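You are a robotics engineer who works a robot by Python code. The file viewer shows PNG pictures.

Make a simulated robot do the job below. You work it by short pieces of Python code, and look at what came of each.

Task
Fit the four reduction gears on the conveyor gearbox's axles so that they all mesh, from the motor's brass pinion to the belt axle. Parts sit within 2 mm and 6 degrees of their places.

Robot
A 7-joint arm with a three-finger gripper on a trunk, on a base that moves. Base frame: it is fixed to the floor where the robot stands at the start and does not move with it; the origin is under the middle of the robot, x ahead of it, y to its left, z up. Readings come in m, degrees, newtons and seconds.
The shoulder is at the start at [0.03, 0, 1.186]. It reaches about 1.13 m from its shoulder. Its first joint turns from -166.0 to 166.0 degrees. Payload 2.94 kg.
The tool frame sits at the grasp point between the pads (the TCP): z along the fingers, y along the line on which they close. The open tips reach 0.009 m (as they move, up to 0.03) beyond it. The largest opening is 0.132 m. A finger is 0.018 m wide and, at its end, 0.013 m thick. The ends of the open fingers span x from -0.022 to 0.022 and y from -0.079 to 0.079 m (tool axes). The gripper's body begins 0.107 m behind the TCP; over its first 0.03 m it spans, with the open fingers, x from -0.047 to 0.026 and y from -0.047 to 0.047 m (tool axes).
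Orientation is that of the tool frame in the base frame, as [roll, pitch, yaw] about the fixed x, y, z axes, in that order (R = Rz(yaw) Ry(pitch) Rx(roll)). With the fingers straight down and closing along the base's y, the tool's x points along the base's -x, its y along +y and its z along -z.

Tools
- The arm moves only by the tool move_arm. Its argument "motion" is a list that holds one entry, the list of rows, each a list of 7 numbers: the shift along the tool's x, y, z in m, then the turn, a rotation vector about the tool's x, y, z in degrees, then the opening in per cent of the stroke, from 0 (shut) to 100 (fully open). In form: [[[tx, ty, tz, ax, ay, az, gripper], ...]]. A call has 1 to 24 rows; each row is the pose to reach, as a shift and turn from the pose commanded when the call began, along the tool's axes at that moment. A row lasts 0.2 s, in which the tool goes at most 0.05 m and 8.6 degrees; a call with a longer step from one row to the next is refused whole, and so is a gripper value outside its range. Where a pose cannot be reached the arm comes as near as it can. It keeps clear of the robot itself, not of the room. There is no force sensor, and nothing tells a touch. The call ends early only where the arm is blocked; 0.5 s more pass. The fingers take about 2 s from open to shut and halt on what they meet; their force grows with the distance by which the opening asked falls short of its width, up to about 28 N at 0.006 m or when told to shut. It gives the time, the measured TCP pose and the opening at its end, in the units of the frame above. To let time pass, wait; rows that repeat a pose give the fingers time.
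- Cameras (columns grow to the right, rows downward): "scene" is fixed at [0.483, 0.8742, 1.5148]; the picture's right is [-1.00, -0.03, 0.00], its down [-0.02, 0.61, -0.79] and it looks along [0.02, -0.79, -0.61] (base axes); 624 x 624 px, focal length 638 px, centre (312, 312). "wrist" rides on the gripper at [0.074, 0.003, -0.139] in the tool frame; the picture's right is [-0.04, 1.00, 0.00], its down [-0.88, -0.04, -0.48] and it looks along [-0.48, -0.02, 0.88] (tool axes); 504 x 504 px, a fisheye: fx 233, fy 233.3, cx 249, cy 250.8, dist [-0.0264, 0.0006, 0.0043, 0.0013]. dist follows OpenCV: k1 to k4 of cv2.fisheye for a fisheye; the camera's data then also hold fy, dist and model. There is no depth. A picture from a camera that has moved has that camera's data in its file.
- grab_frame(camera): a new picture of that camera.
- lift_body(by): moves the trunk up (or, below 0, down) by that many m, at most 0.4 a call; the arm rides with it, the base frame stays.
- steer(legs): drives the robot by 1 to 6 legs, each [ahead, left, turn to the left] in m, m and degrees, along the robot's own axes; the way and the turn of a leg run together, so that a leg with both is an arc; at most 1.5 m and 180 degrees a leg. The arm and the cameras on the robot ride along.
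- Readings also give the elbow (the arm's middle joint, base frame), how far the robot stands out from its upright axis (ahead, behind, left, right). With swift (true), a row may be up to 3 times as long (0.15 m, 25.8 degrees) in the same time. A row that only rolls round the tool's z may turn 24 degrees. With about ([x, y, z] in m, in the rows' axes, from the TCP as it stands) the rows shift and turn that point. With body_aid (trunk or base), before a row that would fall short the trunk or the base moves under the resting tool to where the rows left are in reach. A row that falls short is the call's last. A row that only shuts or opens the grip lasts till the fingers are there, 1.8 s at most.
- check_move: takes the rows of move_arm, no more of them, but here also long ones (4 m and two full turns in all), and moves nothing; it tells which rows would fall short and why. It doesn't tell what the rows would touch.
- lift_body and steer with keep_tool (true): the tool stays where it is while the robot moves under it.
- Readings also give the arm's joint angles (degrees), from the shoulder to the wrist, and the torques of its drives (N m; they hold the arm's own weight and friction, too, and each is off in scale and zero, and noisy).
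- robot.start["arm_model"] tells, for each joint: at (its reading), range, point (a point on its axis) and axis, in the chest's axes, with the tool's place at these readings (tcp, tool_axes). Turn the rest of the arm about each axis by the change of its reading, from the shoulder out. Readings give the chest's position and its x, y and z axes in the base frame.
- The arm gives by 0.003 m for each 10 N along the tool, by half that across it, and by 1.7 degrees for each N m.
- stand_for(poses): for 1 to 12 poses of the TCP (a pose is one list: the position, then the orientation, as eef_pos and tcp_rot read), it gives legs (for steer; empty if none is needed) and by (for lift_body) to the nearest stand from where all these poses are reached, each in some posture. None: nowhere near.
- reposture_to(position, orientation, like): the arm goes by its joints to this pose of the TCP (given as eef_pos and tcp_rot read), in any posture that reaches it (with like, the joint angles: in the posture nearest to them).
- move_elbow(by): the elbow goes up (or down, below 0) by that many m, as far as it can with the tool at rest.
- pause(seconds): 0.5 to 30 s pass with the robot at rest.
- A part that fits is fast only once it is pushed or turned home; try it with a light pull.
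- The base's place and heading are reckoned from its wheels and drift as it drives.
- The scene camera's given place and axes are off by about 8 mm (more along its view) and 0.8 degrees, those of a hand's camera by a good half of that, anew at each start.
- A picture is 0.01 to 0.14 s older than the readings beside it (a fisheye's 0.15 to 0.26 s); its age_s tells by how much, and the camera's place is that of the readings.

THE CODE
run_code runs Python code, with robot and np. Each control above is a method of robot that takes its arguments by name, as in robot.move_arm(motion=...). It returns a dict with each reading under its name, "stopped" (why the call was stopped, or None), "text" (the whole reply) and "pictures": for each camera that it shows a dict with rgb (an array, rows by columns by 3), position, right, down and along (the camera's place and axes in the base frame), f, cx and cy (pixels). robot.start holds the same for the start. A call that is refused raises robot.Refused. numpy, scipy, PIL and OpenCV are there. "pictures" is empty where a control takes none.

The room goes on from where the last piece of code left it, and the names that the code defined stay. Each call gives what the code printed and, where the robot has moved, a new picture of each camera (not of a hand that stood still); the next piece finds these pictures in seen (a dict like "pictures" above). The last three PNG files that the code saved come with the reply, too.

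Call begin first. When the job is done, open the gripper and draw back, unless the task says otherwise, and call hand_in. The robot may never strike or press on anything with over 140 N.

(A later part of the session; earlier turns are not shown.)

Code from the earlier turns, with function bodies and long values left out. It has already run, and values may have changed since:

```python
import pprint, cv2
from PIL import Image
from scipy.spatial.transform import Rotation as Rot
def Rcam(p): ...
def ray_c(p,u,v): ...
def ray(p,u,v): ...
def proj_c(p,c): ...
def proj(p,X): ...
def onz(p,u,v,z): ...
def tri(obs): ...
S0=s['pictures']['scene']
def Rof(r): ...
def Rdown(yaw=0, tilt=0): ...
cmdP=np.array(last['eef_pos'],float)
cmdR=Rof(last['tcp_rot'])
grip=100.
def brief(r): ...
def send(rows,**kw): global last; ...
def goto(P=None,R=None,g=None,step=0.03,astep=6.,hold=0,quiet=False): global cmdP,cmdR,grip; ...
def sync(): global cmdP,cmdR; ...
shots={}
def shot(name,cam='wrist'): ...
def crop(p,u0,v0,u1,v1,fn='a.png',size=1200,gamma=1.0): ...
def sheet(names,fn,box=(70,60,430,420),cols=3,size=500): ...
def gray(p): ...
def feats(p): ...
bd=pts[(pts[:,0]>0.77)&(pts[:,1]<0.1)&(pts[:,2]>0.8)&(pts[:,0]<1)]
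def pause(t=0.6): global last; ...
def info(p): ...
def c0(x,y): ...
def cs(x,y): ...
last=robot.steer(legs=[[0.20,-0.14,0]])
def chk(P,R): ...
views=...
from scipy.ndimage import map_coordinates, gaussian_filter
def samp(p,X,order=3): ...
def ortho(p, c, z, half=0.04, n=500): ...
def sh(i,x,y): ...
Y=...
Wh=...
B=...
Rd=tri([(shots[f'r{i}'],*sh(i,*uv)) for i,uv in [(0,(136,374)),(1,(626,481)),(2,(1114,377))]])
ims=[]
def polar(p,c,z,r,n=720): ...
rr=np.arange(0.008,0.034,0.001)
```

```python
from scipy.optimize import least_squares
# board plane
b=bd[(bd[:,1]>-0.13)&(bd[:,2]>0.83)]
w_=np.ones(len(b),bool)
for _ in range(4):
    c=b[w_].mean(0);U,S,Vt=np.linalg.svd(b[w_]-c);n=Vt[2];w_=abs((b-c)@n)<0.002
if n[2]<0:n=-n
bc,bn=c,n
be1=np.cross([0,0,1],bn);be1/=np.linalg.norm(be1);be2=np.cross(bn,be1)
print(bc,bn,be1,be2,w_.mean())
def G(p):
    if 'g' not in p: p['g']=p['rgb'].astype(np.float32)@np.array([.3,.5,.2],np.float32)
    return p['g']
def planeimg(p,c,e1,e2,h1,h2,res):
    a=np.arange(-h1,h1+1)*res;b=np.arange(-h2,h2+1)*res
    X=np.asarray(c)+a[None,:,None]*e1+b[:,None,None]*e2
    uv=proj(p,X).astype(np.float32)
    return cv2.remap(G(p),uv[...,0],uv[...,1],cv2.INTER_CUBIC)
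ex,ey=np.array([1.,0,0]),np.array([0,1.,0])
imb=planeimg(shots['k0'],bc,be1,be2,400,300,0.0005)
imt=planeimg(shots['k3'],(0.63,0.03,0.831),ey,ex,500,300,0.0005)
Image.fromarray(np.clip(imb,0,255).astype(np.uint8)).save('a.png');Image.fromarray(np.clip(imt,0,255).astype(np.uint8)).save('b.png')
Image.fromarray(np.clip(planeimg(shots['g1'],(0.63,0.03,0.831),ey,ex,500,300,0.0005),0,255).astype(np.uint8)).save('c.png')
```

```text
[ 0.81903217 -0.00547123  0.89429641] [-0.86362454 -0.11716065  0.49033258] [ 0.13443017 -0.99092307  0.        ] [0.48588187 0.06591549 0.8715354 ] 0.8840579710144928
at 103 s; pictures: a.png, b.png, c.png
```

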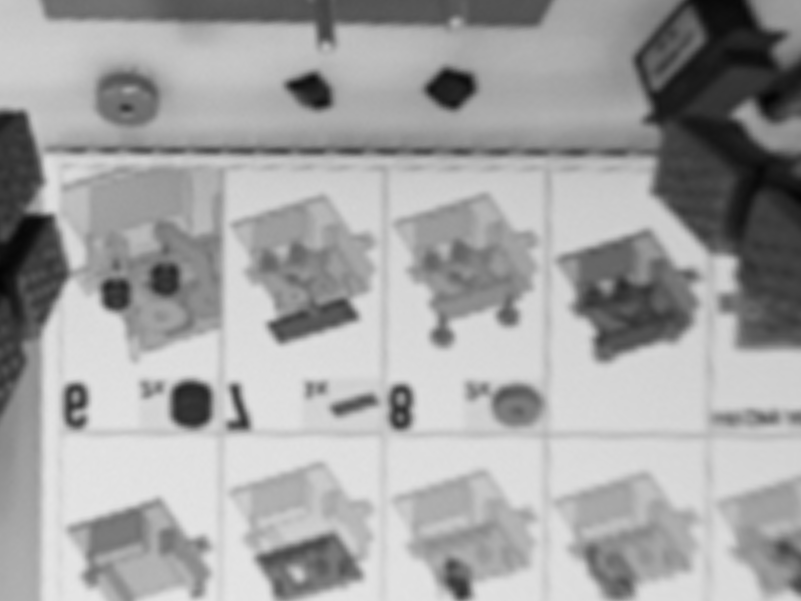

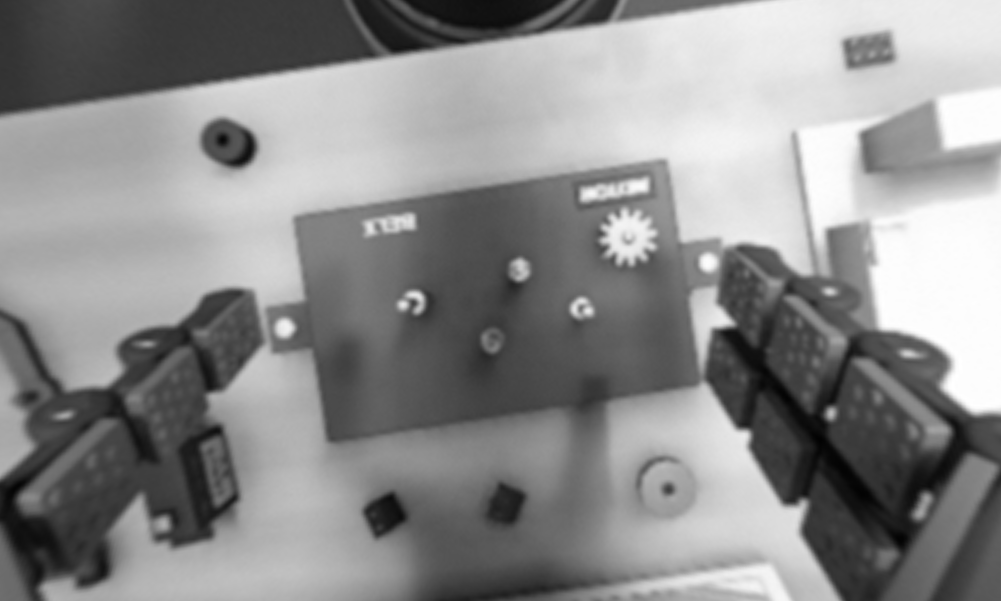

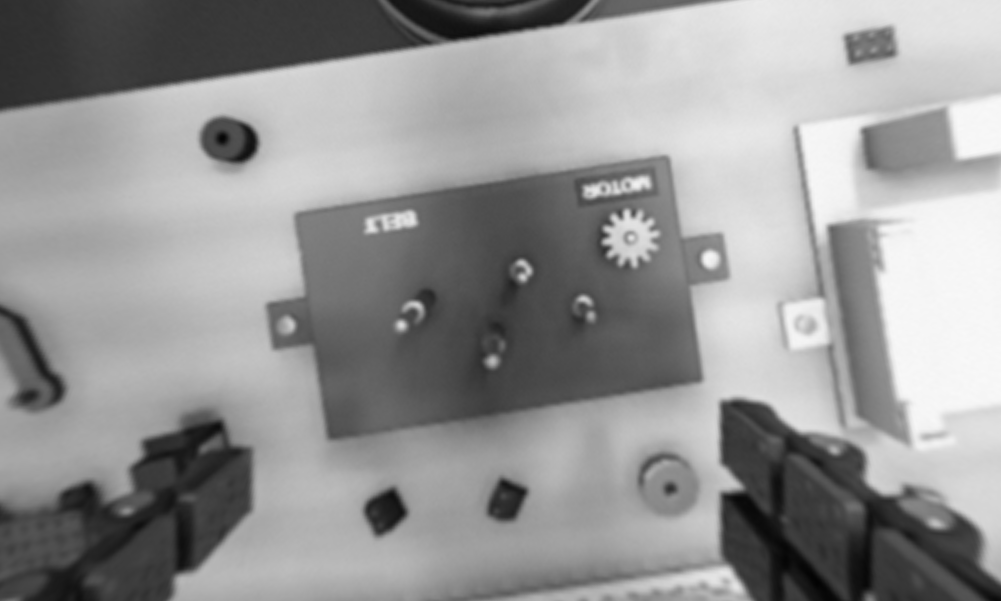

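```python
RES=0.0005
FT=[]
def addf(ref,X,e1,e2,h,name):
    T=planeimg(shots[ref],X,e1,e2,h,h,RES)
    FT.append(dict(X=np.array(X,float),e1=e1,e2=e2,h=h,T=gaussian_filter(T,0.8),name=name))
g1=shots['g1']
for nm,u,v,z,h in [('pc1',296,213,.831,16),('pc2',668,157,.831,14),('pc3',702,380,.831,16),('pc4',329,438,.831,16),('belt',391,222,.831,30),('motor1',596,190,.833,16),('motor2',634,183,.833,16),
   ('tab1',285,324,.829,26),('tab2',711,258,.829,26),('wtab',803,323,.829,28),('jig',797,126,.829,18),('brick',871,44,.829,34),('b1',385,511,.829,30),('b2',507,499,.829,30),('ydisc',670,488,.837,16),('spacer',222,138,.838,13)]:
    X0=np.array([0.63+(v-300)*RES,0.03+(u-500)*RES,0.831]); X=onz(g1,*proj(g1,X0),z)
    addf('g1',X,ey,ex,h,nm)
m=np.zeros(imb.shape,np.uint8);m[185:585,85:680]=1
cs_=cv2.goodFeaturesToTrack(gaussian_filter(imb,1.5),45,0.02,30,mask=m,blockSize=21)[:,0]
for i,(u,v) in enumerate(cs_):
    addf('k0',bc+(u-400)*RES*be1+(v-300)*RES*be2,be1,be2,22,f'bd{i}')
def match(p,f,sr=16):
    c=(f['X']-p['position'])@Rcam(p)
    if c[2]/np.linalg.norm(c)<np.cos(np.radians(58)): return None
    nrm=np.cross(f['e1'],f['e2']);d=f['X']-p['position']
    if abs(d@nrm)/np.linalg.norm(d)<0.5: return None
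    I=planeimg(p,f['X'],f['e1'],f['e2'],f['h']+sr,f['h']+sr,RES)
    R=cv2.matchTemplate(I,f['T'],cv2.TM_CCOEFF_NORMED)
    j,i=np.unravel_index(R.argmax(),R.shape)
    if min(i,j)<1 or max(i,j)>2*sr-1: return None
    N=R[j-1:j+2,i-1:i+2].astype(float)
    gx=(N[1,2]-N[1,0])/2;gy=(N[2,1]-N[0,1])/2
    H=np.array([[N[1,2]+N[1,0]-2*N[1,1],(N[2,2]+N[0,0]-N[0,2]-N[2,0])/4],[0,N[2,1]+N[0,1]-2*N[1,1]]]);H[1,0]=H[0,1]
    if np.linalg.det(H)<=1e-12: return None
    o=-np.linalg.solve(H,[gx,gy])
    if np.abs(o).max()>1.5: return None
    X=f['X']+(i-sr+o[0])*RES*f['e1']+(j-sr+o[1])*RES*f['e2']
    return proj(p,X),R[j,i]
def withpose(p,pos,R):
    q=dict(p);q['position']=np.array(pos);q['right'],q['down'],q['along']=R.T;return q
names=[f'g{i}' for i in range(9)]+[f'k{i}' for i in range(6)]+['h2','h5']
OBS=[]
for vi,n in enumerate(names):
    for fi,f in enumerate(FT):
        r=match(shots[n],f)
        if r and r[1]>0.9: OBS.append((vi,fi,*r[0]))
OBS=np.array(OBS);print(len(OBS),np.bincount(OBS[:,0].astype(int)),np.bincount(OBS[:,1].astype(int)))
# nominal mount
mP=np.mean([shots[n]['R'].T@(shots[n]['position']-shots[n]['P']) for n in shots if shots[n].get('model')=='fisheye'],0)
mR=Rot.from_matrix([shots[n]['R'].T@Rcam(shots[n]) for n in shots if shots[n].get('model')=='fisheye']).mean().as_matrix()
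print(mP,Rot.from_matrix(mR).as_euler('xyz',degrees=True))
def toolprior(p):
    R1=Rcam(p)@mR.T; U,_,Vt=np.linalg.svd(R1+p['R']);R=U@Vt
    P=(p['P']+(p['position']-R@mP))/2
    return P,R
TP=[toolprior(shots[n]) for n in names]
nv,nf=len(names),len(FT)
vi=OBS[:,0].astype(int);fi=OBS[:,1].astype(int)
X0=np.array([f['X'] for f in FT]);TP0=np.array([t[0] for t in TP]);TR0=np.array([t[1] for t in TP])
def unpack(x):
    dm=x[:6];dv=x[6:6+6*nv].reshape(nv,6);dX=x[6+6*nv:].reshape(nf,3)
    cP=mP+dm[:3]*1e-3;cR=mR@Rot.from_rotvec(dm[3:],degrees=True).as_matrix()
    P=TP0+dv[:,:3]*1e-3;R=Rot.from_rotvec(dv[:,3:],degrees=True).as_matrix()@TR0
    return cP,cR,P,R,X0+dX*1e-3,dm,dv,dX
def resid(x,raw=False):
    cP,cR,P,R,X,dm,dv,dX=unpack(x)
    C=P+R@cP;RC=R@cR
    c=np.einsum('nij,ni->nj',RC[vi],X[fi]-C[vi])
    e=proj_c(g1,c)-OBS[:,2:4]
    if raw: return e
    e=e/0.15; nn=np.linalg.norm(e,axis=1,keepdims=True); e=e*np.sqrt(np.log1p((nn/2)**2+1e-12)/((nn/2)**2+1e-12))
    return np.concatenate([e.ravel(),dm[:3]/3,dm[3:]/0.5,(dv[:,:3]/0.6).ravel(),(dv[:,3:]/0.1).ravel(),(dX/10).ravel()])
sol=least_squares(resid,np.zeros(6+6*nv+3*nf),max_nfev=60)
cP,cR,P,R,X,dm,dv,dX=unpack(sol.x);e=resid(sol.x,True)
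print('mount',dm,'median err',np.median(np.linalg.norm(e,axis=1)));print(np.round(dv,2))
cov=np.linalg.inv(sol.jac.T@sol.jac);print(np.sqrt(np.diag(cov)[:6]))
for i,f in enumerate(FT[:16]): print(f['name'],np.round(X[i],4),np.round(np.sqrt((e[fi==i]**2).sum(1).mean()),2),(fi==i).sum())
```

```text
582 [50 49 44 44 39 42  7 36 28 56 48 48 13 15 13 22 28] [15 15 14 13 11 15 15  9 11  8 14  9 12 15 14 13  6 11 13 12  4 12  9 12
  3  9 11 12  8 10  8  7  4  9  2  8  4  4  9 11  3  1  3  9  4 12  9 12
  8  9 12 14 12 13  3  9  7 13 12  7  9]
[ 0.07465741  0.00379889 -0.14006936] [-2.84166649e+01 -1.57274468e-02  9.24635705e+01]
mount [1.84949767 2.842188   2.49011841 0.39692026 0.01285584 0.22789681] median err 0.07389247253220642
[[ 0.37 -0.02 -0.78  0.05  0.12  0.  ]
 [ 0.63 -0.22 -0.45  0.09 -0.06  0.02]
 [ 0.17  0.48 -0.15  0.01  0.03 -0.01]
 [ 0.13 -0.09  0.62  0.02 -0.    0.02]
 [-0.51  0.43  0.02 -0.01  0.01  0.04]
 [-0.04 -0.3   0.05 -0.04 -0.05 -0.15]
 [ 0.45 -0.93  0.38 -0.01 -0.04 -0.08]
 [-0.67  0.71  0.2   0.02  0.01  0.05]
 [-0.12 -0.05  0.26 -0.01 -0.01  0.08]
 [ 0.31  0.57 -0.02  0.02 -0.1   0.04]
 [ 0.75 -0.16  0.22 -0.04 -0.07 -0.01]
 [-0.11 -0.67  0.22 -0.07 -0.05  0.02]
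 [-0.25  0.43 -0.56  0.02  0.04 -0.03]
 [-0.54  0.19 -0.4  -0.05  0.02  0.01]
 [-0.32 -0.06  0.65  0.01  0.03 -0.03]
 [ 0.3  -0.43  0.19 -0.01  0.03 -0.01]
 [-0.05 -0.52  0.5   0.03 -0.01 -0.03]]
[0.37502764 0.29862839 0.80627224 0.04643898 0.05905119 0.08421315]
pc1 [ 0.5825 -0.0693  0.8268] 0.61 15
pc2 [0.5551 0.118  0.8264] 0.52 15
pc3 [0.6675 0.1351 0.8271] 0.39 14
pc4 [ 0.6949 -0.053   0.8277] 0.29 13
belt [ 0.5873 -0.0209  0.8297] 0.11 11
motor1 [0.5719 0.0808 0.8302] 0.16 15
motor2 [0.5685 0.1    0.8302] 0.12 15
tab1 [ 0.6385 -0.0756  0.8254] 0.12 9
tab2 [0.6065 0.1398 0.8252] 0.19 11
wtab [0.6394 0.1861 0.8262] 0.13 8
jig [0.5399 0.1841 0.8254] 0.21 14
brick [0.497  0.2244 0.8226] 0.14 9
b1 [ 0.7331 -0.0255  0.8258] 0.36 12
b2 [0.7284 0.0359 0.824 ] 0.37 15
ydisc [0.7181 0.1159 0.8337] 0.14 14
spacer [ 0.5461 -0.1014  0.836 ] 0.14 13
at 103 s; pictures: none, as the robot has not moved
```

```python
CP,CR=cP.copy(),cR.copy()
for i,f in enumerate(FT):
    f['X']=X[i].copy(); f['sig']=max(0.1,np.sqrt((e[fi==i]**2).sum(1).mean())) if (fi==i).sum()>=3 else None
    if f['name'].startswith('pc'): f['sig']=0.6
V={}
for i,n in enumerate(names):
    V[n]=withpose(shots[n],P[i]+R[i]@CP,R[i]@CR)
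def nominal(p):
    P,R=toolprior(p); q=withpose(p,P+R@CP,R@CR); q['TP']=P;q['TR']=R; return q
OFF=np.zeros(3)
def locate(p,thr=0.88,verbose=True,sp=2.0,sa=0.25):
    G(p);P0,R0=toolprior(p);P0=P0+OFF;P,R=P0,R0
    for it in range(2):
        q=withpose(p,P+R@CP,R@CR)
        ob=[(f,match(q,f,18 if it==0 else 6)) for f in FT if f['sig']]
        ob=[(f,r) for f,r in ob if r and r[1]>thr]
        XX=np.array([f['X'] for f,r in ob]);uv=np.array([r[0] for f,r in ob]);sg=np.array([f['sig'] for f,r in ob])
        def res(x,raw=False):
            P=P0+x[:3]*1e-3;R=Rot.from_rotvec(x[3:],degrees=True).as_matrix()@R0
            e=proj_c(p,(XX-(P+R@CP))@(R@CR))-uv
            if raw: return e
            return np.concatenate([(e/sg[:,None]).ravel(),x[:3]/sp,x[3:]/sa])
        so=least_squares(res,np.zeros(6),loss='soft_l1',f_scale=2);so=least_squares(res,so.x,loss='cauchy',f_scale=2.5)
        x=so.x;P=P0+x[:3]*1e-3;R=Rot.from_rotvec(x[3:],degrees=True).as_matrix()@R0
    q=withpose(p,P+R@CP,R@CR);q['TP']=P;q['TR']=R
    if verbose:
        sd=np.sqrt(np.diag(np.linalg.inv(so.jac.T@so.jac)))
        print('loc n',len(ob),'med',np.round(np.median(np.linalg.norm(res(x,True),axis=1)),2),'TCP',np.round(P,4),'vs cmd',np.round((P-p['cmdP'])*1e3,2),'rot vs cmd',np.round(Rot.from_matrix(R@p['cmdR'].T).as_rotvec(degrees=True),2),'sd',np.round(sd,2))
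    return q
for n in ['g8','h0','h1','h2','h3','h4','h5','g6']: locate(shots[n])
AX=np.array([[0.6325,0.0765,0.854],[0.6135,0.0452,0.865],[0.6455,0.0325,0.876],[0.628,-0.002,0.887]])
def axsheet(AX,dz,ns,fn,half=0.012,n=150):
    rows=[]
    for a in AX:
        row=[]
        for nm in ns:
            im=ortho(V[nm],a,a[2]+dz,half,n).copy()
            im=(255*(im/255.)**0.7).astype(np.uint8)
            for r in (0.003,0.005): cv2.circle(im,(int((n/2-.5)*16),int((n/2-.5)*16)),int(r/half*n/2*16),(0,255,0),1,cv2.LINE_AA,4)
            row.append(im)
        rows.append(np.hstack(row))
    Image.fromarray(np.vstack(rows)).save(fn)
ns=['g1','g2','g3','g4','g5','g6','g7','g8','k0','k3']
axsheet(AX,0,ns,'a.png');axsheet(AX,-0.024,ns,'b.png')
```

```text
loc n 31 med 0.1 TCP [0.63   0.0108 0.9427] vs cmd [0.04 0.81 2.72] rot vs cmd [0.11 0.09 0.38] sd [0.11 0.1  0.1  0.04 0.05 0.02]
loc n 31 med 0.09 TCP [0.6311 0.0117 0.943 ] vs cmd [-0.86  1.71  2.96] rot vs cmd [0.13 0.07 0.41] sd [0.11 0.1  0.1  0.04 0.05 0.02]
loc n 32 med 0.07 TCP [0.6327 0.0117 0.9422] vs cmd [-0.33  1.7   2.16] rot vs cmd [0.1  0.07 0.4 ] sd [0.11 0.1  0.1  0.04 0.05 0.02]
loc n 32 med 0.08 TCP [0.6338 0.0117 0.9425] vs cmd [-0.22  1.7   2.45] rot vs cmd [0.09 0.07 0.39] sd [0.11 0.1  0.1  0.04 0.05 0.02]
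loc n 32 med 0.08 TCP [0.6338 0.0117 0.9424] vs cmd [-1.2   1.7   2.43] rot vs cmd [0.1  0.08 0.38] sd [0.11 0.1  0.1  0.04 0.05 0.02]
loc n 32 med 0.07 TCP [0.6353 0.0116 0.9419] vs cmd [-0.74  1.59  1.93] rot vs cmd [0.11 0.07 0.4 ] sd [0.11 0.09 0.1  0.04 0.05 0.02]
loc n 32 med 0.06 TCP [0.6364 0.0115 0.9422] vs cmd [-0.63  1.52  2.21] rot vs cmd [0.1  0.07 0.39] sd [0.11 0.09 0.1  0.04 0.05 0.02]
loc n 37 med 0.11 TCP [0.63   0.0517 0.943 ] vs cmd [0.01 1.75 2.97] rot vs cmd [-0.09  0.02  0.08] sd [0.1  0.1  0.1  0.04 0.04 0.02]
at 103 s; pictures: a.png, b.png
```

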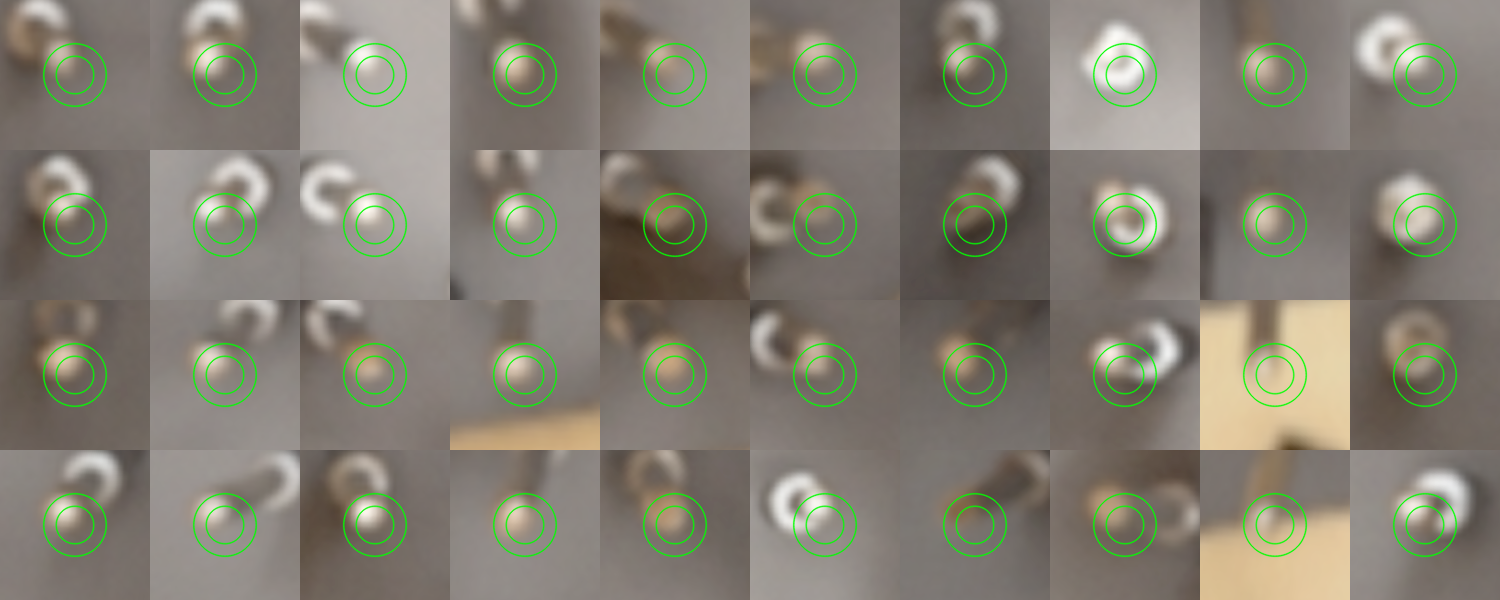

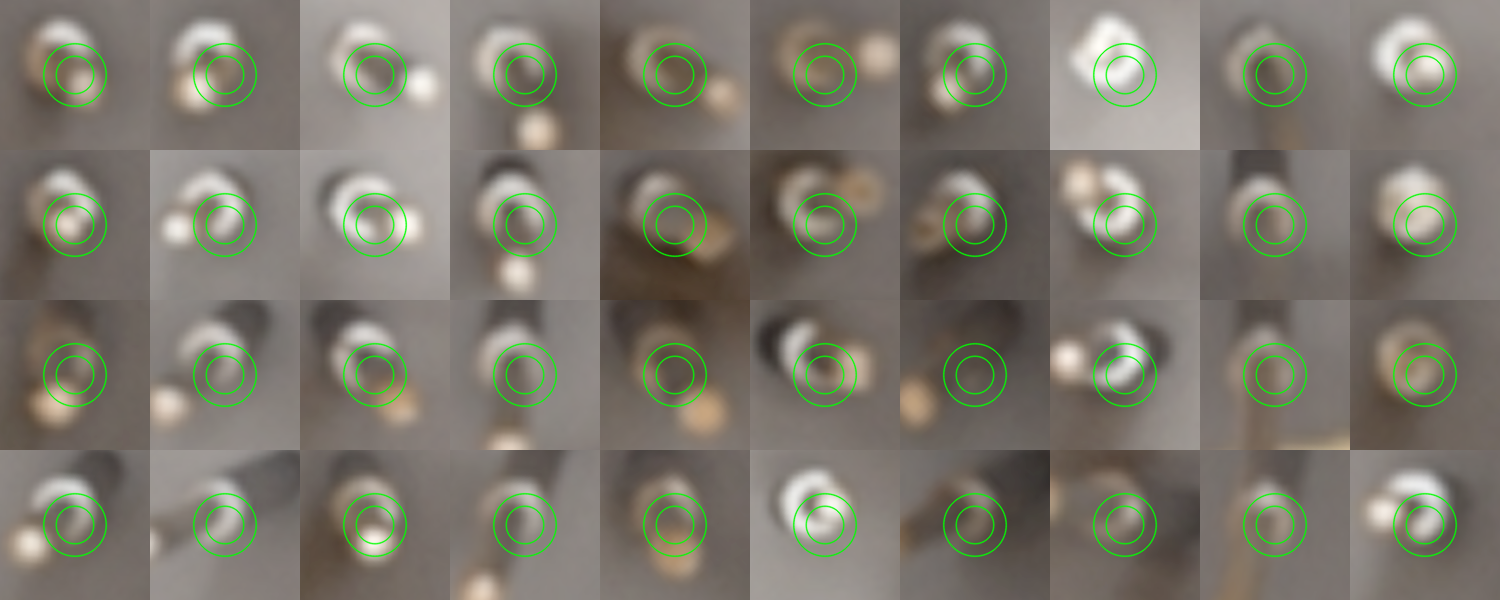

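```python
from scipy.optimize import minimize
def sg(p,X): 
    uv=proj(p,X); return map_coordinates(G(p),[uv[...,1],uv[...,0]],order=3,prefilter=False)
th=np.linspace(0,2*np.pi,48,endpoint=False);circ=np.stack([np.cos(th),np.sin(th),0*th],-1)
def ringscore(c,r,excl=True,d=0.0006):
    s=0
    for nm,p in V.items():
        if nm in('h2',):continue
        v=p['position']-c;vh=v[:2]/np.linalg.norm(v[:2]);
        w=np.clip((circ[:,:2]@vh+0.6)*4,0,1) if excl else np.ones(48)
        a=sg(p,c+circ*(r-d));b=sg(p,c+circ*(r+d))
        s+=(w*np.tanh((np.log(a+10)-np.log(b+10))*3)).sum()/48
    return s
COL=[];TIP=[]
for a in AX:
    c0_=a+[-0.0025,-0.002,-0.024]
    o=minimize(lambda x:-ringscore(c0_+x[:3]*1e-3,x[3]*1e-3),[0,0,0,5.],method='Nelder-Mead',options=dict(initial_simplex=np.array([0,0,0,5.])+np.vstack([np.zeros(4),np.eye(4)*0.7])))
    COL.append(c0_+o.x[:3]*1e-3)
    t0=a+[-0.0025,-0.002,0]
    o2=minimize(lambda x:-ringscore(t0+x[:3]*1e-3,0.0024,False),[0,0,0.],method='Nelder-Mead',options=dict(initial_simplex=np.vstack([np.zeros(3),np.eye(3)*0.7])))
    TIP.append(t0+o2.x*1e-3)
    print(np.round(COL[-1],4),round(o.x[3],2),np.round(TIP[-1],4))
COL=np.array(COL);TIP=np.array(TIP)
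def harm(p,c,N,r,n=360):
    t=np.arange(n)*2*np.pi/n
    I=sg(p,c+np.stack([np.cos(t),np.sin(t),0*t],-1)*r)
    return (I*np.exp(1j*N*t)).mean()*2
m0=np.array([0.596,0.096,0.839])
def ps(x): return -abs(sum(harm(p,m0+x*1e-3,12,r) for p in V.values() for r in (0.011,0.012,0.013)))
o=minimize(ps,[0,0,0.],method='Nelder-Mead',options=dict(initial_simplex=np.vstack([np.zeros(3),np.eye(3)*0.7])))
MOT=m0+o.x*1e-3;print('motor',MOT,[round(np.degrees(np.angle(harm(p,MOT,12,0.012)))/12,1) for p in V.values()])
for arr in (COL,TIP):
    a=np.vstack([MOT,arr]);d=np.diff(a,axis=0);print(np.round(np.hypot(d[:,0],d[:,1])*1e3,2),np.round(np.degrees(np.arctan2(d[:,1],d[:,0])),1))
axsheet(TIP,0,ns,'a.png');axsheet(COL,0,ns,'b.png')
```

```text
[0.6291 0.0738 0.8324] 5.46 [0.6292 0.0737 0.8557]
[0.6104 0.043  0.8421] 5.28 [0.6102 0.0431 0.8671]
[0.642  0.0305 0.8533] 5.18 [0.6425 0.0305 0.8774]
[ 0.6249 -0.0034  0.8645] 5.1 [ 0.6254 -0.0035  0.8886]
motor [0.59492056 0.09481806 0.84279406] [np.float64(8.4), np.float64(8.5), np.float64(8.4), np.float64(8.6), np.float64(8.6), np.float64(8.5), np.float64(8.1), np.float64(8.4), np.float64(8.6), np.float64(8.6), np.float64(8.5), np.float64(8.5), np.float64(8.3), np.float64(8.2), np.float64(8.0), np.float64(8.4), np.float64(8.6)]
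[40.08 36.03 34.03 37.98] [ -31.5 -121.2  -21.6 -116.8]
[40.27 36.03 34.71 38.09] [ -31.6 -121.9  -21.3 -116.8]
at 103 s; pictures: a.png, b.png
```

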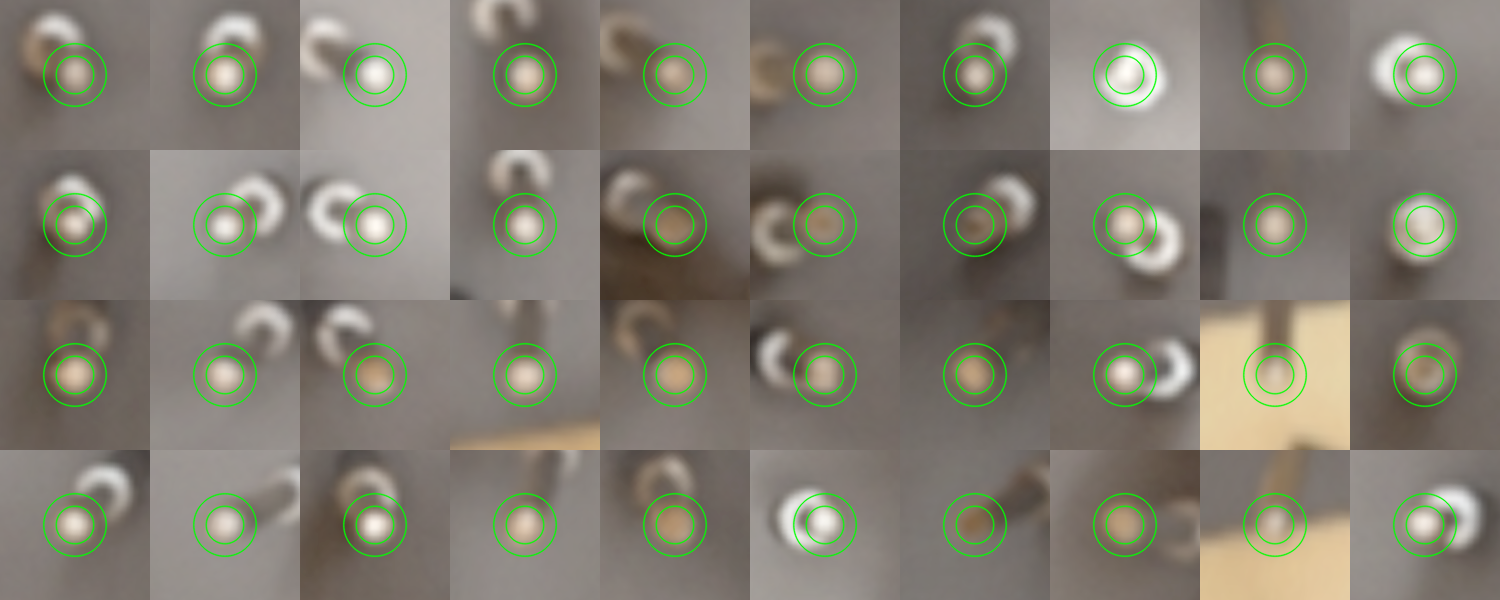

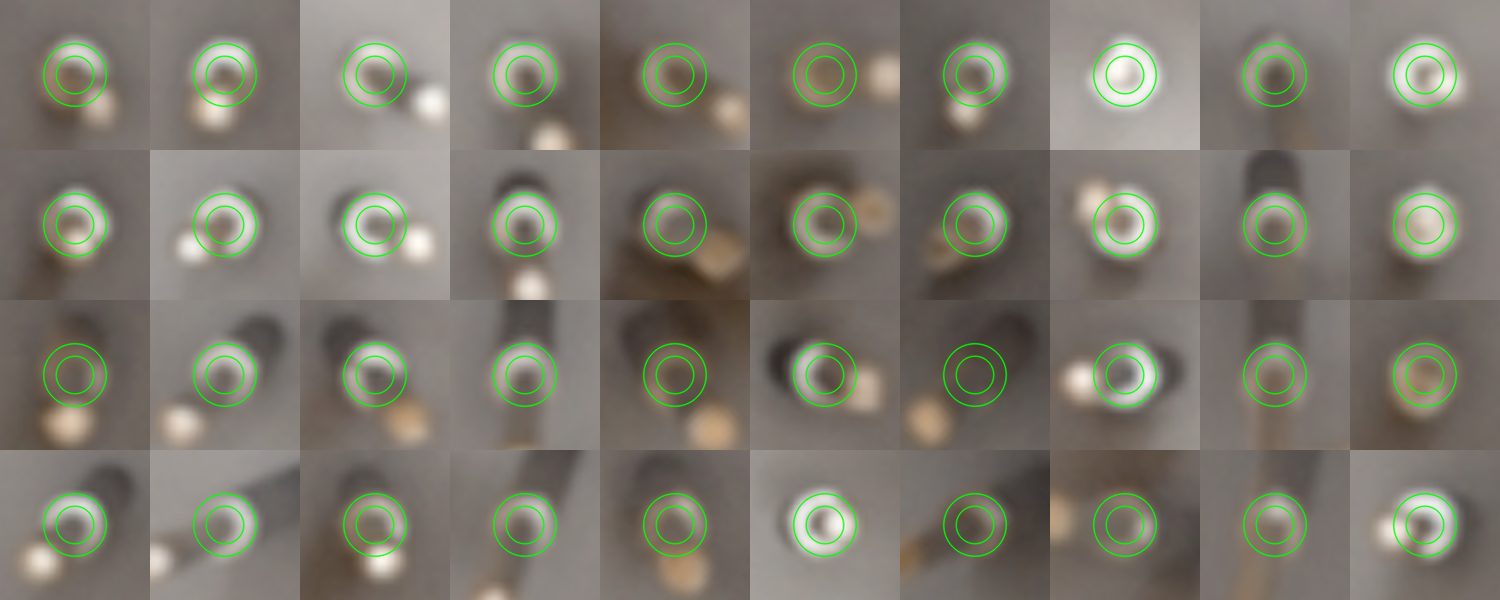

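```python
goto([0.66,-0.25,1.0],Rdown(0))
goto([0.64,0.03,0.98],Rdown(0)); pause()
q=locate(shot('m0'),sp=10,sa=1)
goto([0.64,0.03,0.95],Rdown(0)); pause()
q=locate(shot('m1'),sp=10,sa=1); print(q['TP']-toolprior(shots['m1'])[0], Rot.from_matrix(q['TR']@toolprior(shots['m1'])[1].T).as_rotvec(degrees=True))
goto([0.58,0.40,0.97],Rdown(-90))
for g in (40,30,21):
    goto(g=g,hold=3); pause(); print(last['gripper_width'])
    shot(f'f{g}');shot(f'fs{g}','scene')
crop(shots['f21'],130,150,370,390,'a.png',gamma=0.7)
u,v=proj(S0,cmdP);print(u,v)
crop(shots['fs21'],int(u)-100,int(v)-140,int(u)+100,int(v)+60,'b.png',gamma=0.7)
```

```text
t 105.2 pos [0.6595, -0.2488, 1.0011] rot [-179.8, 0.0, 179.9] w 0.1321 stop None
t 108.5 pos [0.6403, 0.0302, 0.9789] rot [-180.0, 0.0, 179.9] w 0.1321 stop None
loc n 50 med 0.08 TCP [0.6419 0.0267 0.9802] vs cmd [ 1.88 -3.31  0.2 ] rot vs cmd [-0.03 -0.01 -0.07] sd [0.14 0.11 0.13 0.03 0.05 0.02]
t 109.9 pos [0.6401, 0.0294, 0.9521] rot [-179.9, 0.0, 179.9] w 0.1321 stop None
loc n 50 med 0.09 TCP [0.6425 0.0254 0.9519] vs cmd [ 2.53 -4.58  1.94] rot vs cmd [-0.05 -0.01 -0.06] sd [0.1  0.08 0.11 0.03 0.04 0.02]
[ 0.00224618 -0.00341963  0.00011887] [ 0.00351411 -0.00760909  0.00023807]
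t 114.1 pos [0.5793, 0.4001, 0.9713] rot [-179.8, 0.0, 89.7] w 0.1321 stop None
t 116.2 pos [0.5787, 0.3997, 0.9703] rot [179.9, 0.3, 89.8] w 0.0523 stop None
0.0523
t 118.2 pos [0.5789, 0.3998, 0.971] rot [-180.0, 0.4, 89.8] w 0.0396 stop None
0.0396
t 120.4 pos [0.579, 0.3999, 0.9711] rot [-179.9, 0.3, 89.8] w 0.0276 stop None
0.0276
235.88054526169728 440.0302097301719
at 121 s; pictures: scene, wrist, a.png, b.png
```

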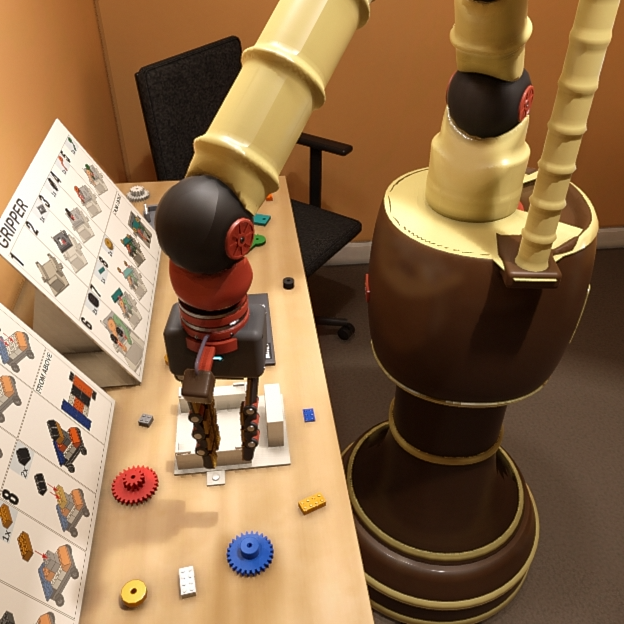

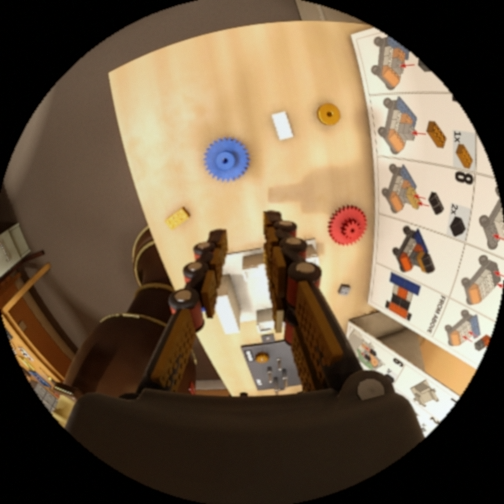

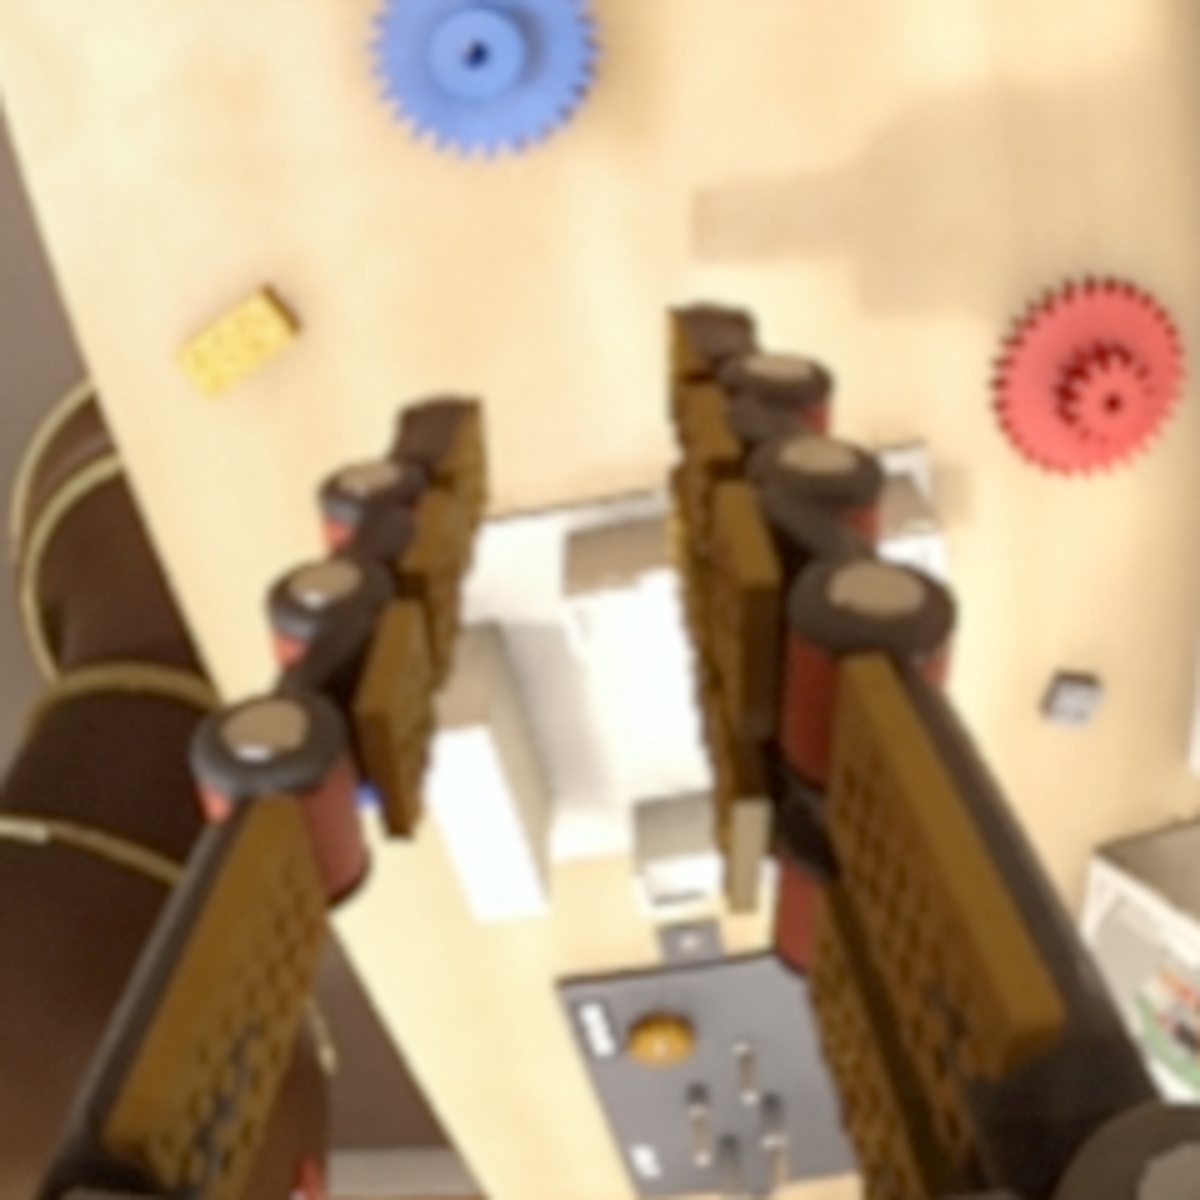

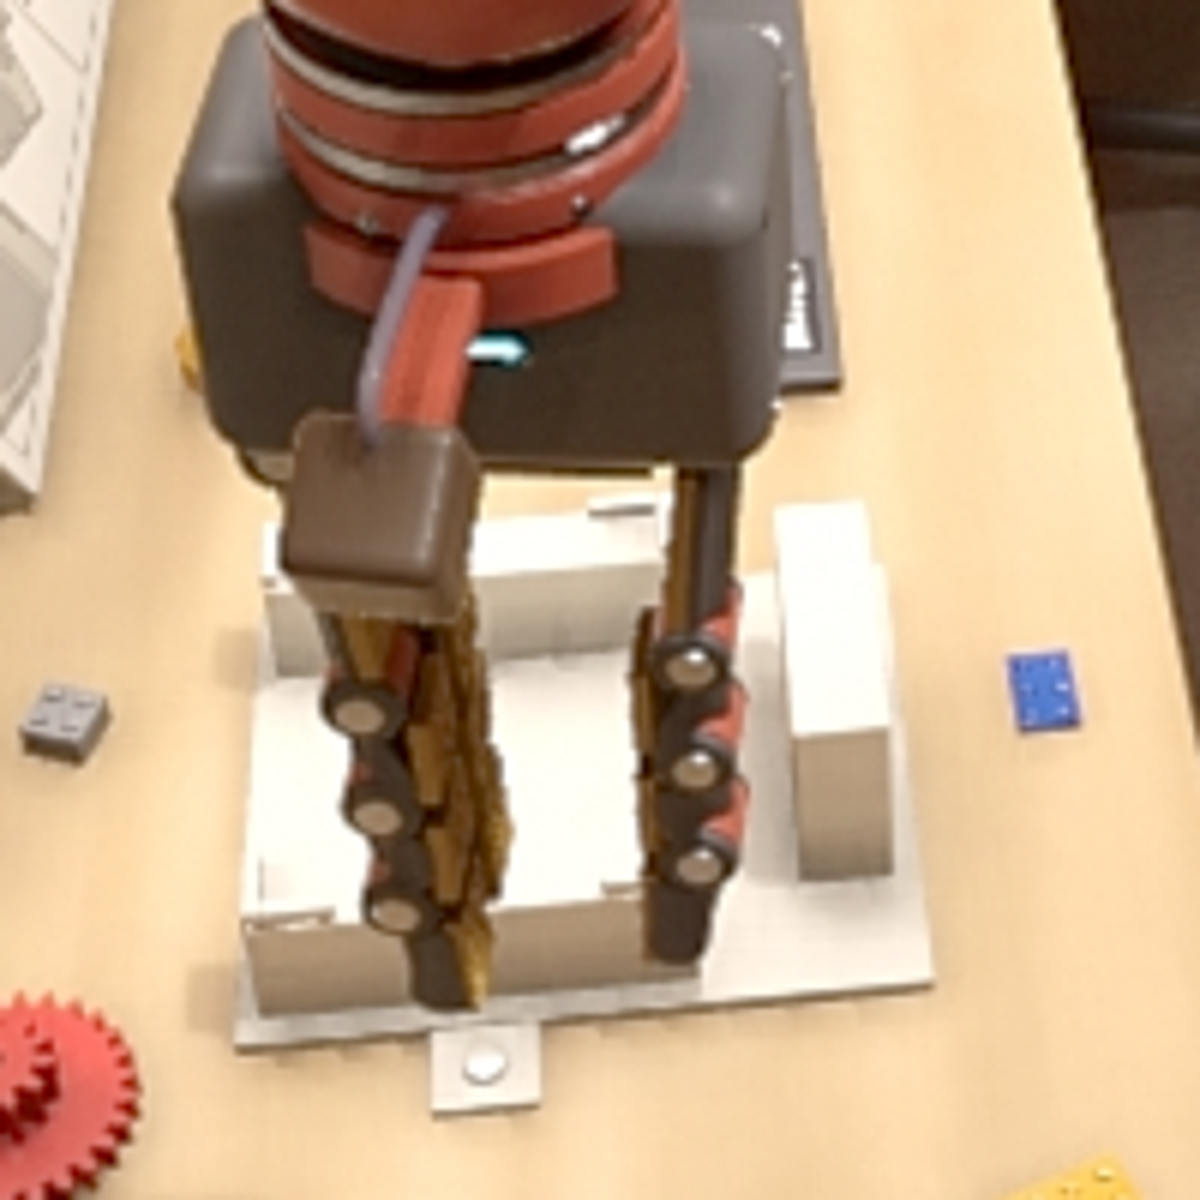

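```python
OFF=np.array([0.0023,-0.0035,0.])
def toolray(u,v): return CP,CR@ray_c(g1,u,v)
def onx(u,v,x): o,d=toolray(u,v); return o+d*(x-o[0])/d[0]
def c5(x,y): return (130+x/5-.5,150+y/5-.5)
print('dbl tip',onx(*c5(670,310),0.022),'outer',onx(*c5(752,314),0.022))
print('sgl tip',onx(*c5(482,399),0.009),'outer',onx(*c5(402,410),0.009))
for nm,uv,x in [('j1',(778,370),.023),('j2',(815,457),.023),('j3',(876,594),.023),('j1o',(832,385),.022),('j2o',(880,475),.022),('j3o',(956,612),.022),('s1',(366,478),.01),('s1o',(320,498),.009),('s2o',(267,605),.009)]:
    print(nm,onx(*c5(*uv),x))
print('open dbl',onx(100+965/4-.5,100+480/4-.5,0.022),'open sgl',onx(100+215/4-.5,100+581/4-.5,0.009))
ims=[np.array(Image.fromarray(shots[n]['rgb'][190:280,190:310]).resize((600,450),Image.BICUBIC)) for n in ('f40','f30','f21')]
Image.fromarray(np.vstack(ims)).save('a.png')
# scene camera correction from known points
sp_=[(MOT,cs(755,933)),(TIP[0],cs(655,857)),(TIP[1],cs(722,774)),(TIP[2],cs(627,722)),(TIP[3],cs(690,636))]
for X_,uv in sp_: print(proj(S0,X_)-uv)
```

```text
dbl tip [0.022      0.01507544 0.02540322] outer [0.022      0.02684608 0.02233107]
sgl tip [ 0.009      -0.01381201  0.02577038] outer [ 0.009      -0.02583763  0.02308983]
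j1 [ 0.023       0.02701642 -0.00263463]
j2 [ 0.023       0.02737722 -0.02786048]
j3 [ 0.023       0.02819946 -0.05500288]
j1o [ 0.022       0.03339596 -0.00568443]
j2o [ 0.022       0.033926   -0.03067845]
j3o [ 0.022       0.03501818 -0.05701522]
s1 [ 0.01       -0.02684143 -0.00175179]
s1o [ 0.009      -0.03265395 -0.00500049]
s2o [ 0.009      -0.03347394 -0.03082324]
open dbl [0.022      0.06763202 0.00514172] open sgl [ 0.009      -0.06595023  0.00494824]
[4.66832936 1.61173832]
[4.48827727 1.99018952]
[4.28287451 1.7343039 ]
[4.30307989 2.29638205]
[3.85503233 2.31654148]
at 121 s; pictures: a.png
```

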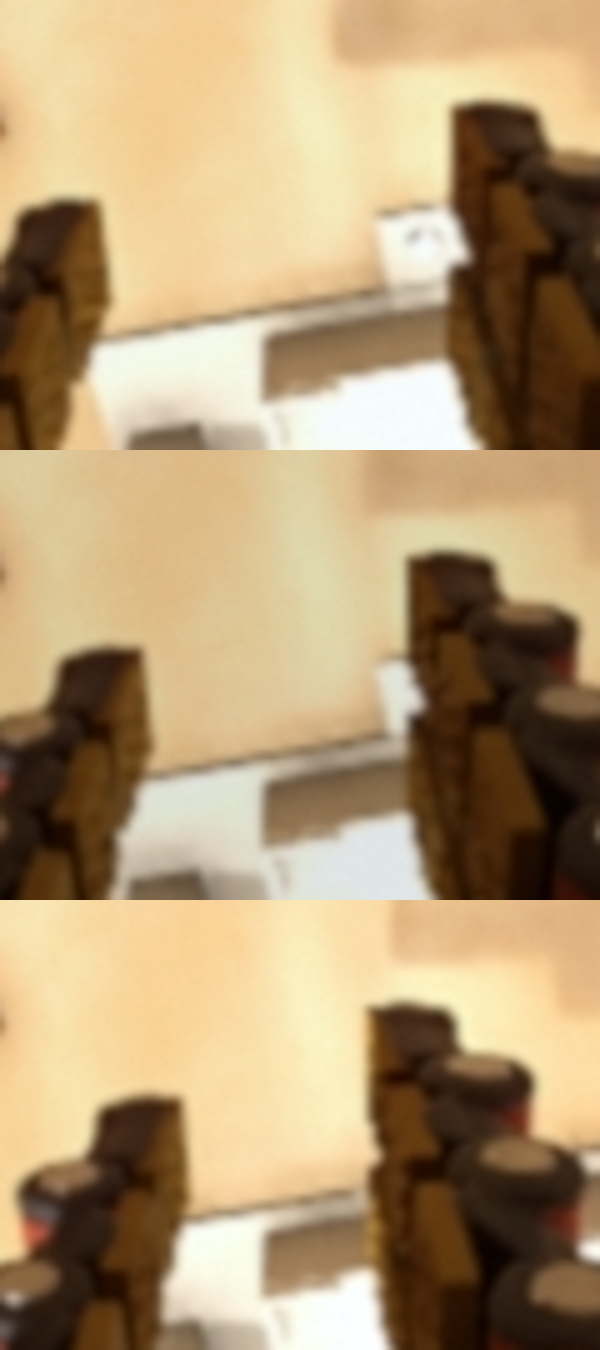

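```python
goto(g=60,hold=2)
views=[((0.70,0.355,0.92),-90,0),((0.715,0.355,0.91),0,0),((0.715,0.32,0.92),-90,0),((0.70,0.39,0.91),-60,0)]
for i,(P_,y,t) in enumerate(views):
    goto(P_,Rdown(y,t),quiet=True); brief(pause())
    p=shot(f'rr{i}');G(p)
def NM(f,x0,s=0.7):
    x0=np.array(x0,float);return minimize(f,x0,method='Nelder-Mead',options=dict(initial_simplex=x0+np.vstack([np.zeros(len(x0)),np.eye(len(x0))*s]),xatol=0.01,fatol=1e-3,maxfev=2000))
def holecentre(q,c,z,r=0.0035):
    best=None
    def f(x):
        cc=np.array([c[0]+x[0]*1e-3,c[1]+x[1]*1e-3,z]); return np.log(sg(q,cc+circ*(r-0.0012))+5).mean()-np.log(sg(q,cc+circ*(r+0.0012))+5).mean()
    gs=[(f((a,b)),a,b) for a in range(-7,8) for b in range(-7,8)];_,a,b=min(gs)
    o=NM(f,[a,b]);return np.array([c[0]+o.x[0]*1e-3,c[1]+o.x[1]*1e-3,z])
def fitring(q,c,N,rs,z,rng=4):
    def f(x):
        cc=np.array([c[0]+x[0]*1e-3,c[1]+x[1]*1e-3,z]); return -abs(sum(harm(q,cc,N,r) for r in rs))
    gs=[(f((a,b)),a,b) for a in np.arange(-rng,rng+.1,1) for b in np.arange(-rng,rng+.1,1)];_,a,b=min(gs)
    o=NM(f,[a,b],0.4);cc=np.array([c[0]+o.x[0]*1e-3,c[1]+o.x[1]*1e-3,z])
    h=sum(harm(q,cc,N,r) for r in rs)/len(rs)
    return cc,np.degrees(np.angle(h))/N,abs(h)
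for nm,ns_,c,N in [('Y',[f'y{i}' for i in range(6)],Y[0],20),('W',['y0','y1','y3','y4','y5'],Wh[0],24),('B',['r1','r2','r3','r4','r5'],B[0],26),('R',['rr0','rr1','rr2','rr3'],Rd[0],28)]:
    qs=[nominal(shots[n]) for n in ns_]
    for q in qs:G(q)
    hs=[holecentre(q,c+[-0.002,0.003,0],0.843) for q in qs]
    X_,e_=tri([(q,*proj(q,h)) for q,h in zip(qs,hs)]);print(nm,'top',np.round(X_,4),e_)
    ws=[fitring(q,X_,N,[N*1e-3-0.0005,N*1e-3+0.0005],0.831) for q in qs]
    X2,e_=tri([(q,*proj(q,h[0])) for q,h in zip(qs,ws)]);print(nm,'wheel',np.round(X2,4),e_,[(round(h[1],1),round(h[2])) for h in ws])
sheet([f'rr{i}' for i in range(4)],'a.png',box=(130,80,370,320),cols=2,size=600)
```

```text
t 122.8 pos [0.5791, 0.4002, 0.9711] rot [179.7, 0.1, 89.8] w 0.0795 stop None
t 124.9 pos [0.7, 0.3578, 0.9173] rot [179.7, 0.1, 89.8] w 0.0795 stop None
t 129.0 pos [0.7168, 0.3549, 0.9101] rot [-179.8, 0.0, 179.9] w 0.0795 stop None
t 133.3 pos [0.7142, 0.3181, 0.9189] rot [179.9, 0.2, 90.1] w 0.0795 stop None
t 135.3 pos [0.6981, 0.3891, 0.9097] rot [179.8, 0.1, 120.0] w 0.0795 stop None
Y top [ 0.8186 -0.438   0.8432] [array([-0.3,  0.2]), array([0.3, 0.7]), array([-0. , -0.9]), array([-0. ,  0.4]), array([-0.2,  0.5]), array([ 0.2, -0.8])]
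Y wheel [ 0.8186 -0.4378  0.8294] [array([-0.1,  0.5]), array([0.5, 0.2]), array([ 0. , -0.6]), array([-0.4,  0.2]), array([-0.3,  0.4]), array([ 0.3, -0.7])] [(np.float64(-5.7), 27), (np.float64(-5.5), 30), (np.float64(-5.7), 18), (np.float64(-4.9), 15), (np.float64(-5.7), 31), (np.float64(-5.6), 19)]
W top [ 0.9112 -0.4377  0.8422] [array([-0.4, -0.2]), array([0.5, 0.1]), array([-0.1,  0.1]), array([-0.1,  0.7]), array([ 0.1, -0.7])]
W wheel [ 0.9111 -0.4376  0.8291] [array([-0.2,  0.1]), array([0.4, 0. ]), array([-0.2,  0.1]), array([-0.2,  0.3]), array([ 0.2, -0.6])] [(np.float64(-2.8), 18), (np.float64(-2.9), 31), (np.float64(-2.7), 10), (np.float64(-2.8), 18), (np.float64(-2.9), 16)]
B top [0.5589 0.4476 0.8435] [array([-0.8,  0.1]), array([-0.5,  1.4]), array([ 0.6, -1.1]), array([-0.2, -0.1]), array([ 0.7, -0.1])]
B wheel [0.5584 0.4478 0.8296] [array([-1. ,  0.3]), array([0.2, 2.5]), array([ 1.7, -2.8]), array([-0.1,  1. ]), array([-0.6, -0.5])] [(np.float64(-6.7), 17), (np.float64(0.9), 19), (np.float64(-3.3), 5), (np.float64(1.2), 17), (np.float64(-2.7), 10)]
R top [0.7165 0.3586 0.8435] [array([0.3, 0.6]), array([-0.1, -0.3]), array([-0.7, -0.1]), array([ 0.7, -0.2])]
R wheel [0.7167 0.3581 0.8243] [array([0.5, 1.3]), array([-0.9, -0.2]), array([-0.9, -1.7]), array([ 0.7, -0.2])] [(np.float64(-1.4), 11), (np.float64(-1.6), 10), (np.float64(6.3), 7), (np.float64(-1.8), 11)]
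at 135 s; pictures: scene, wrist, a.png
```

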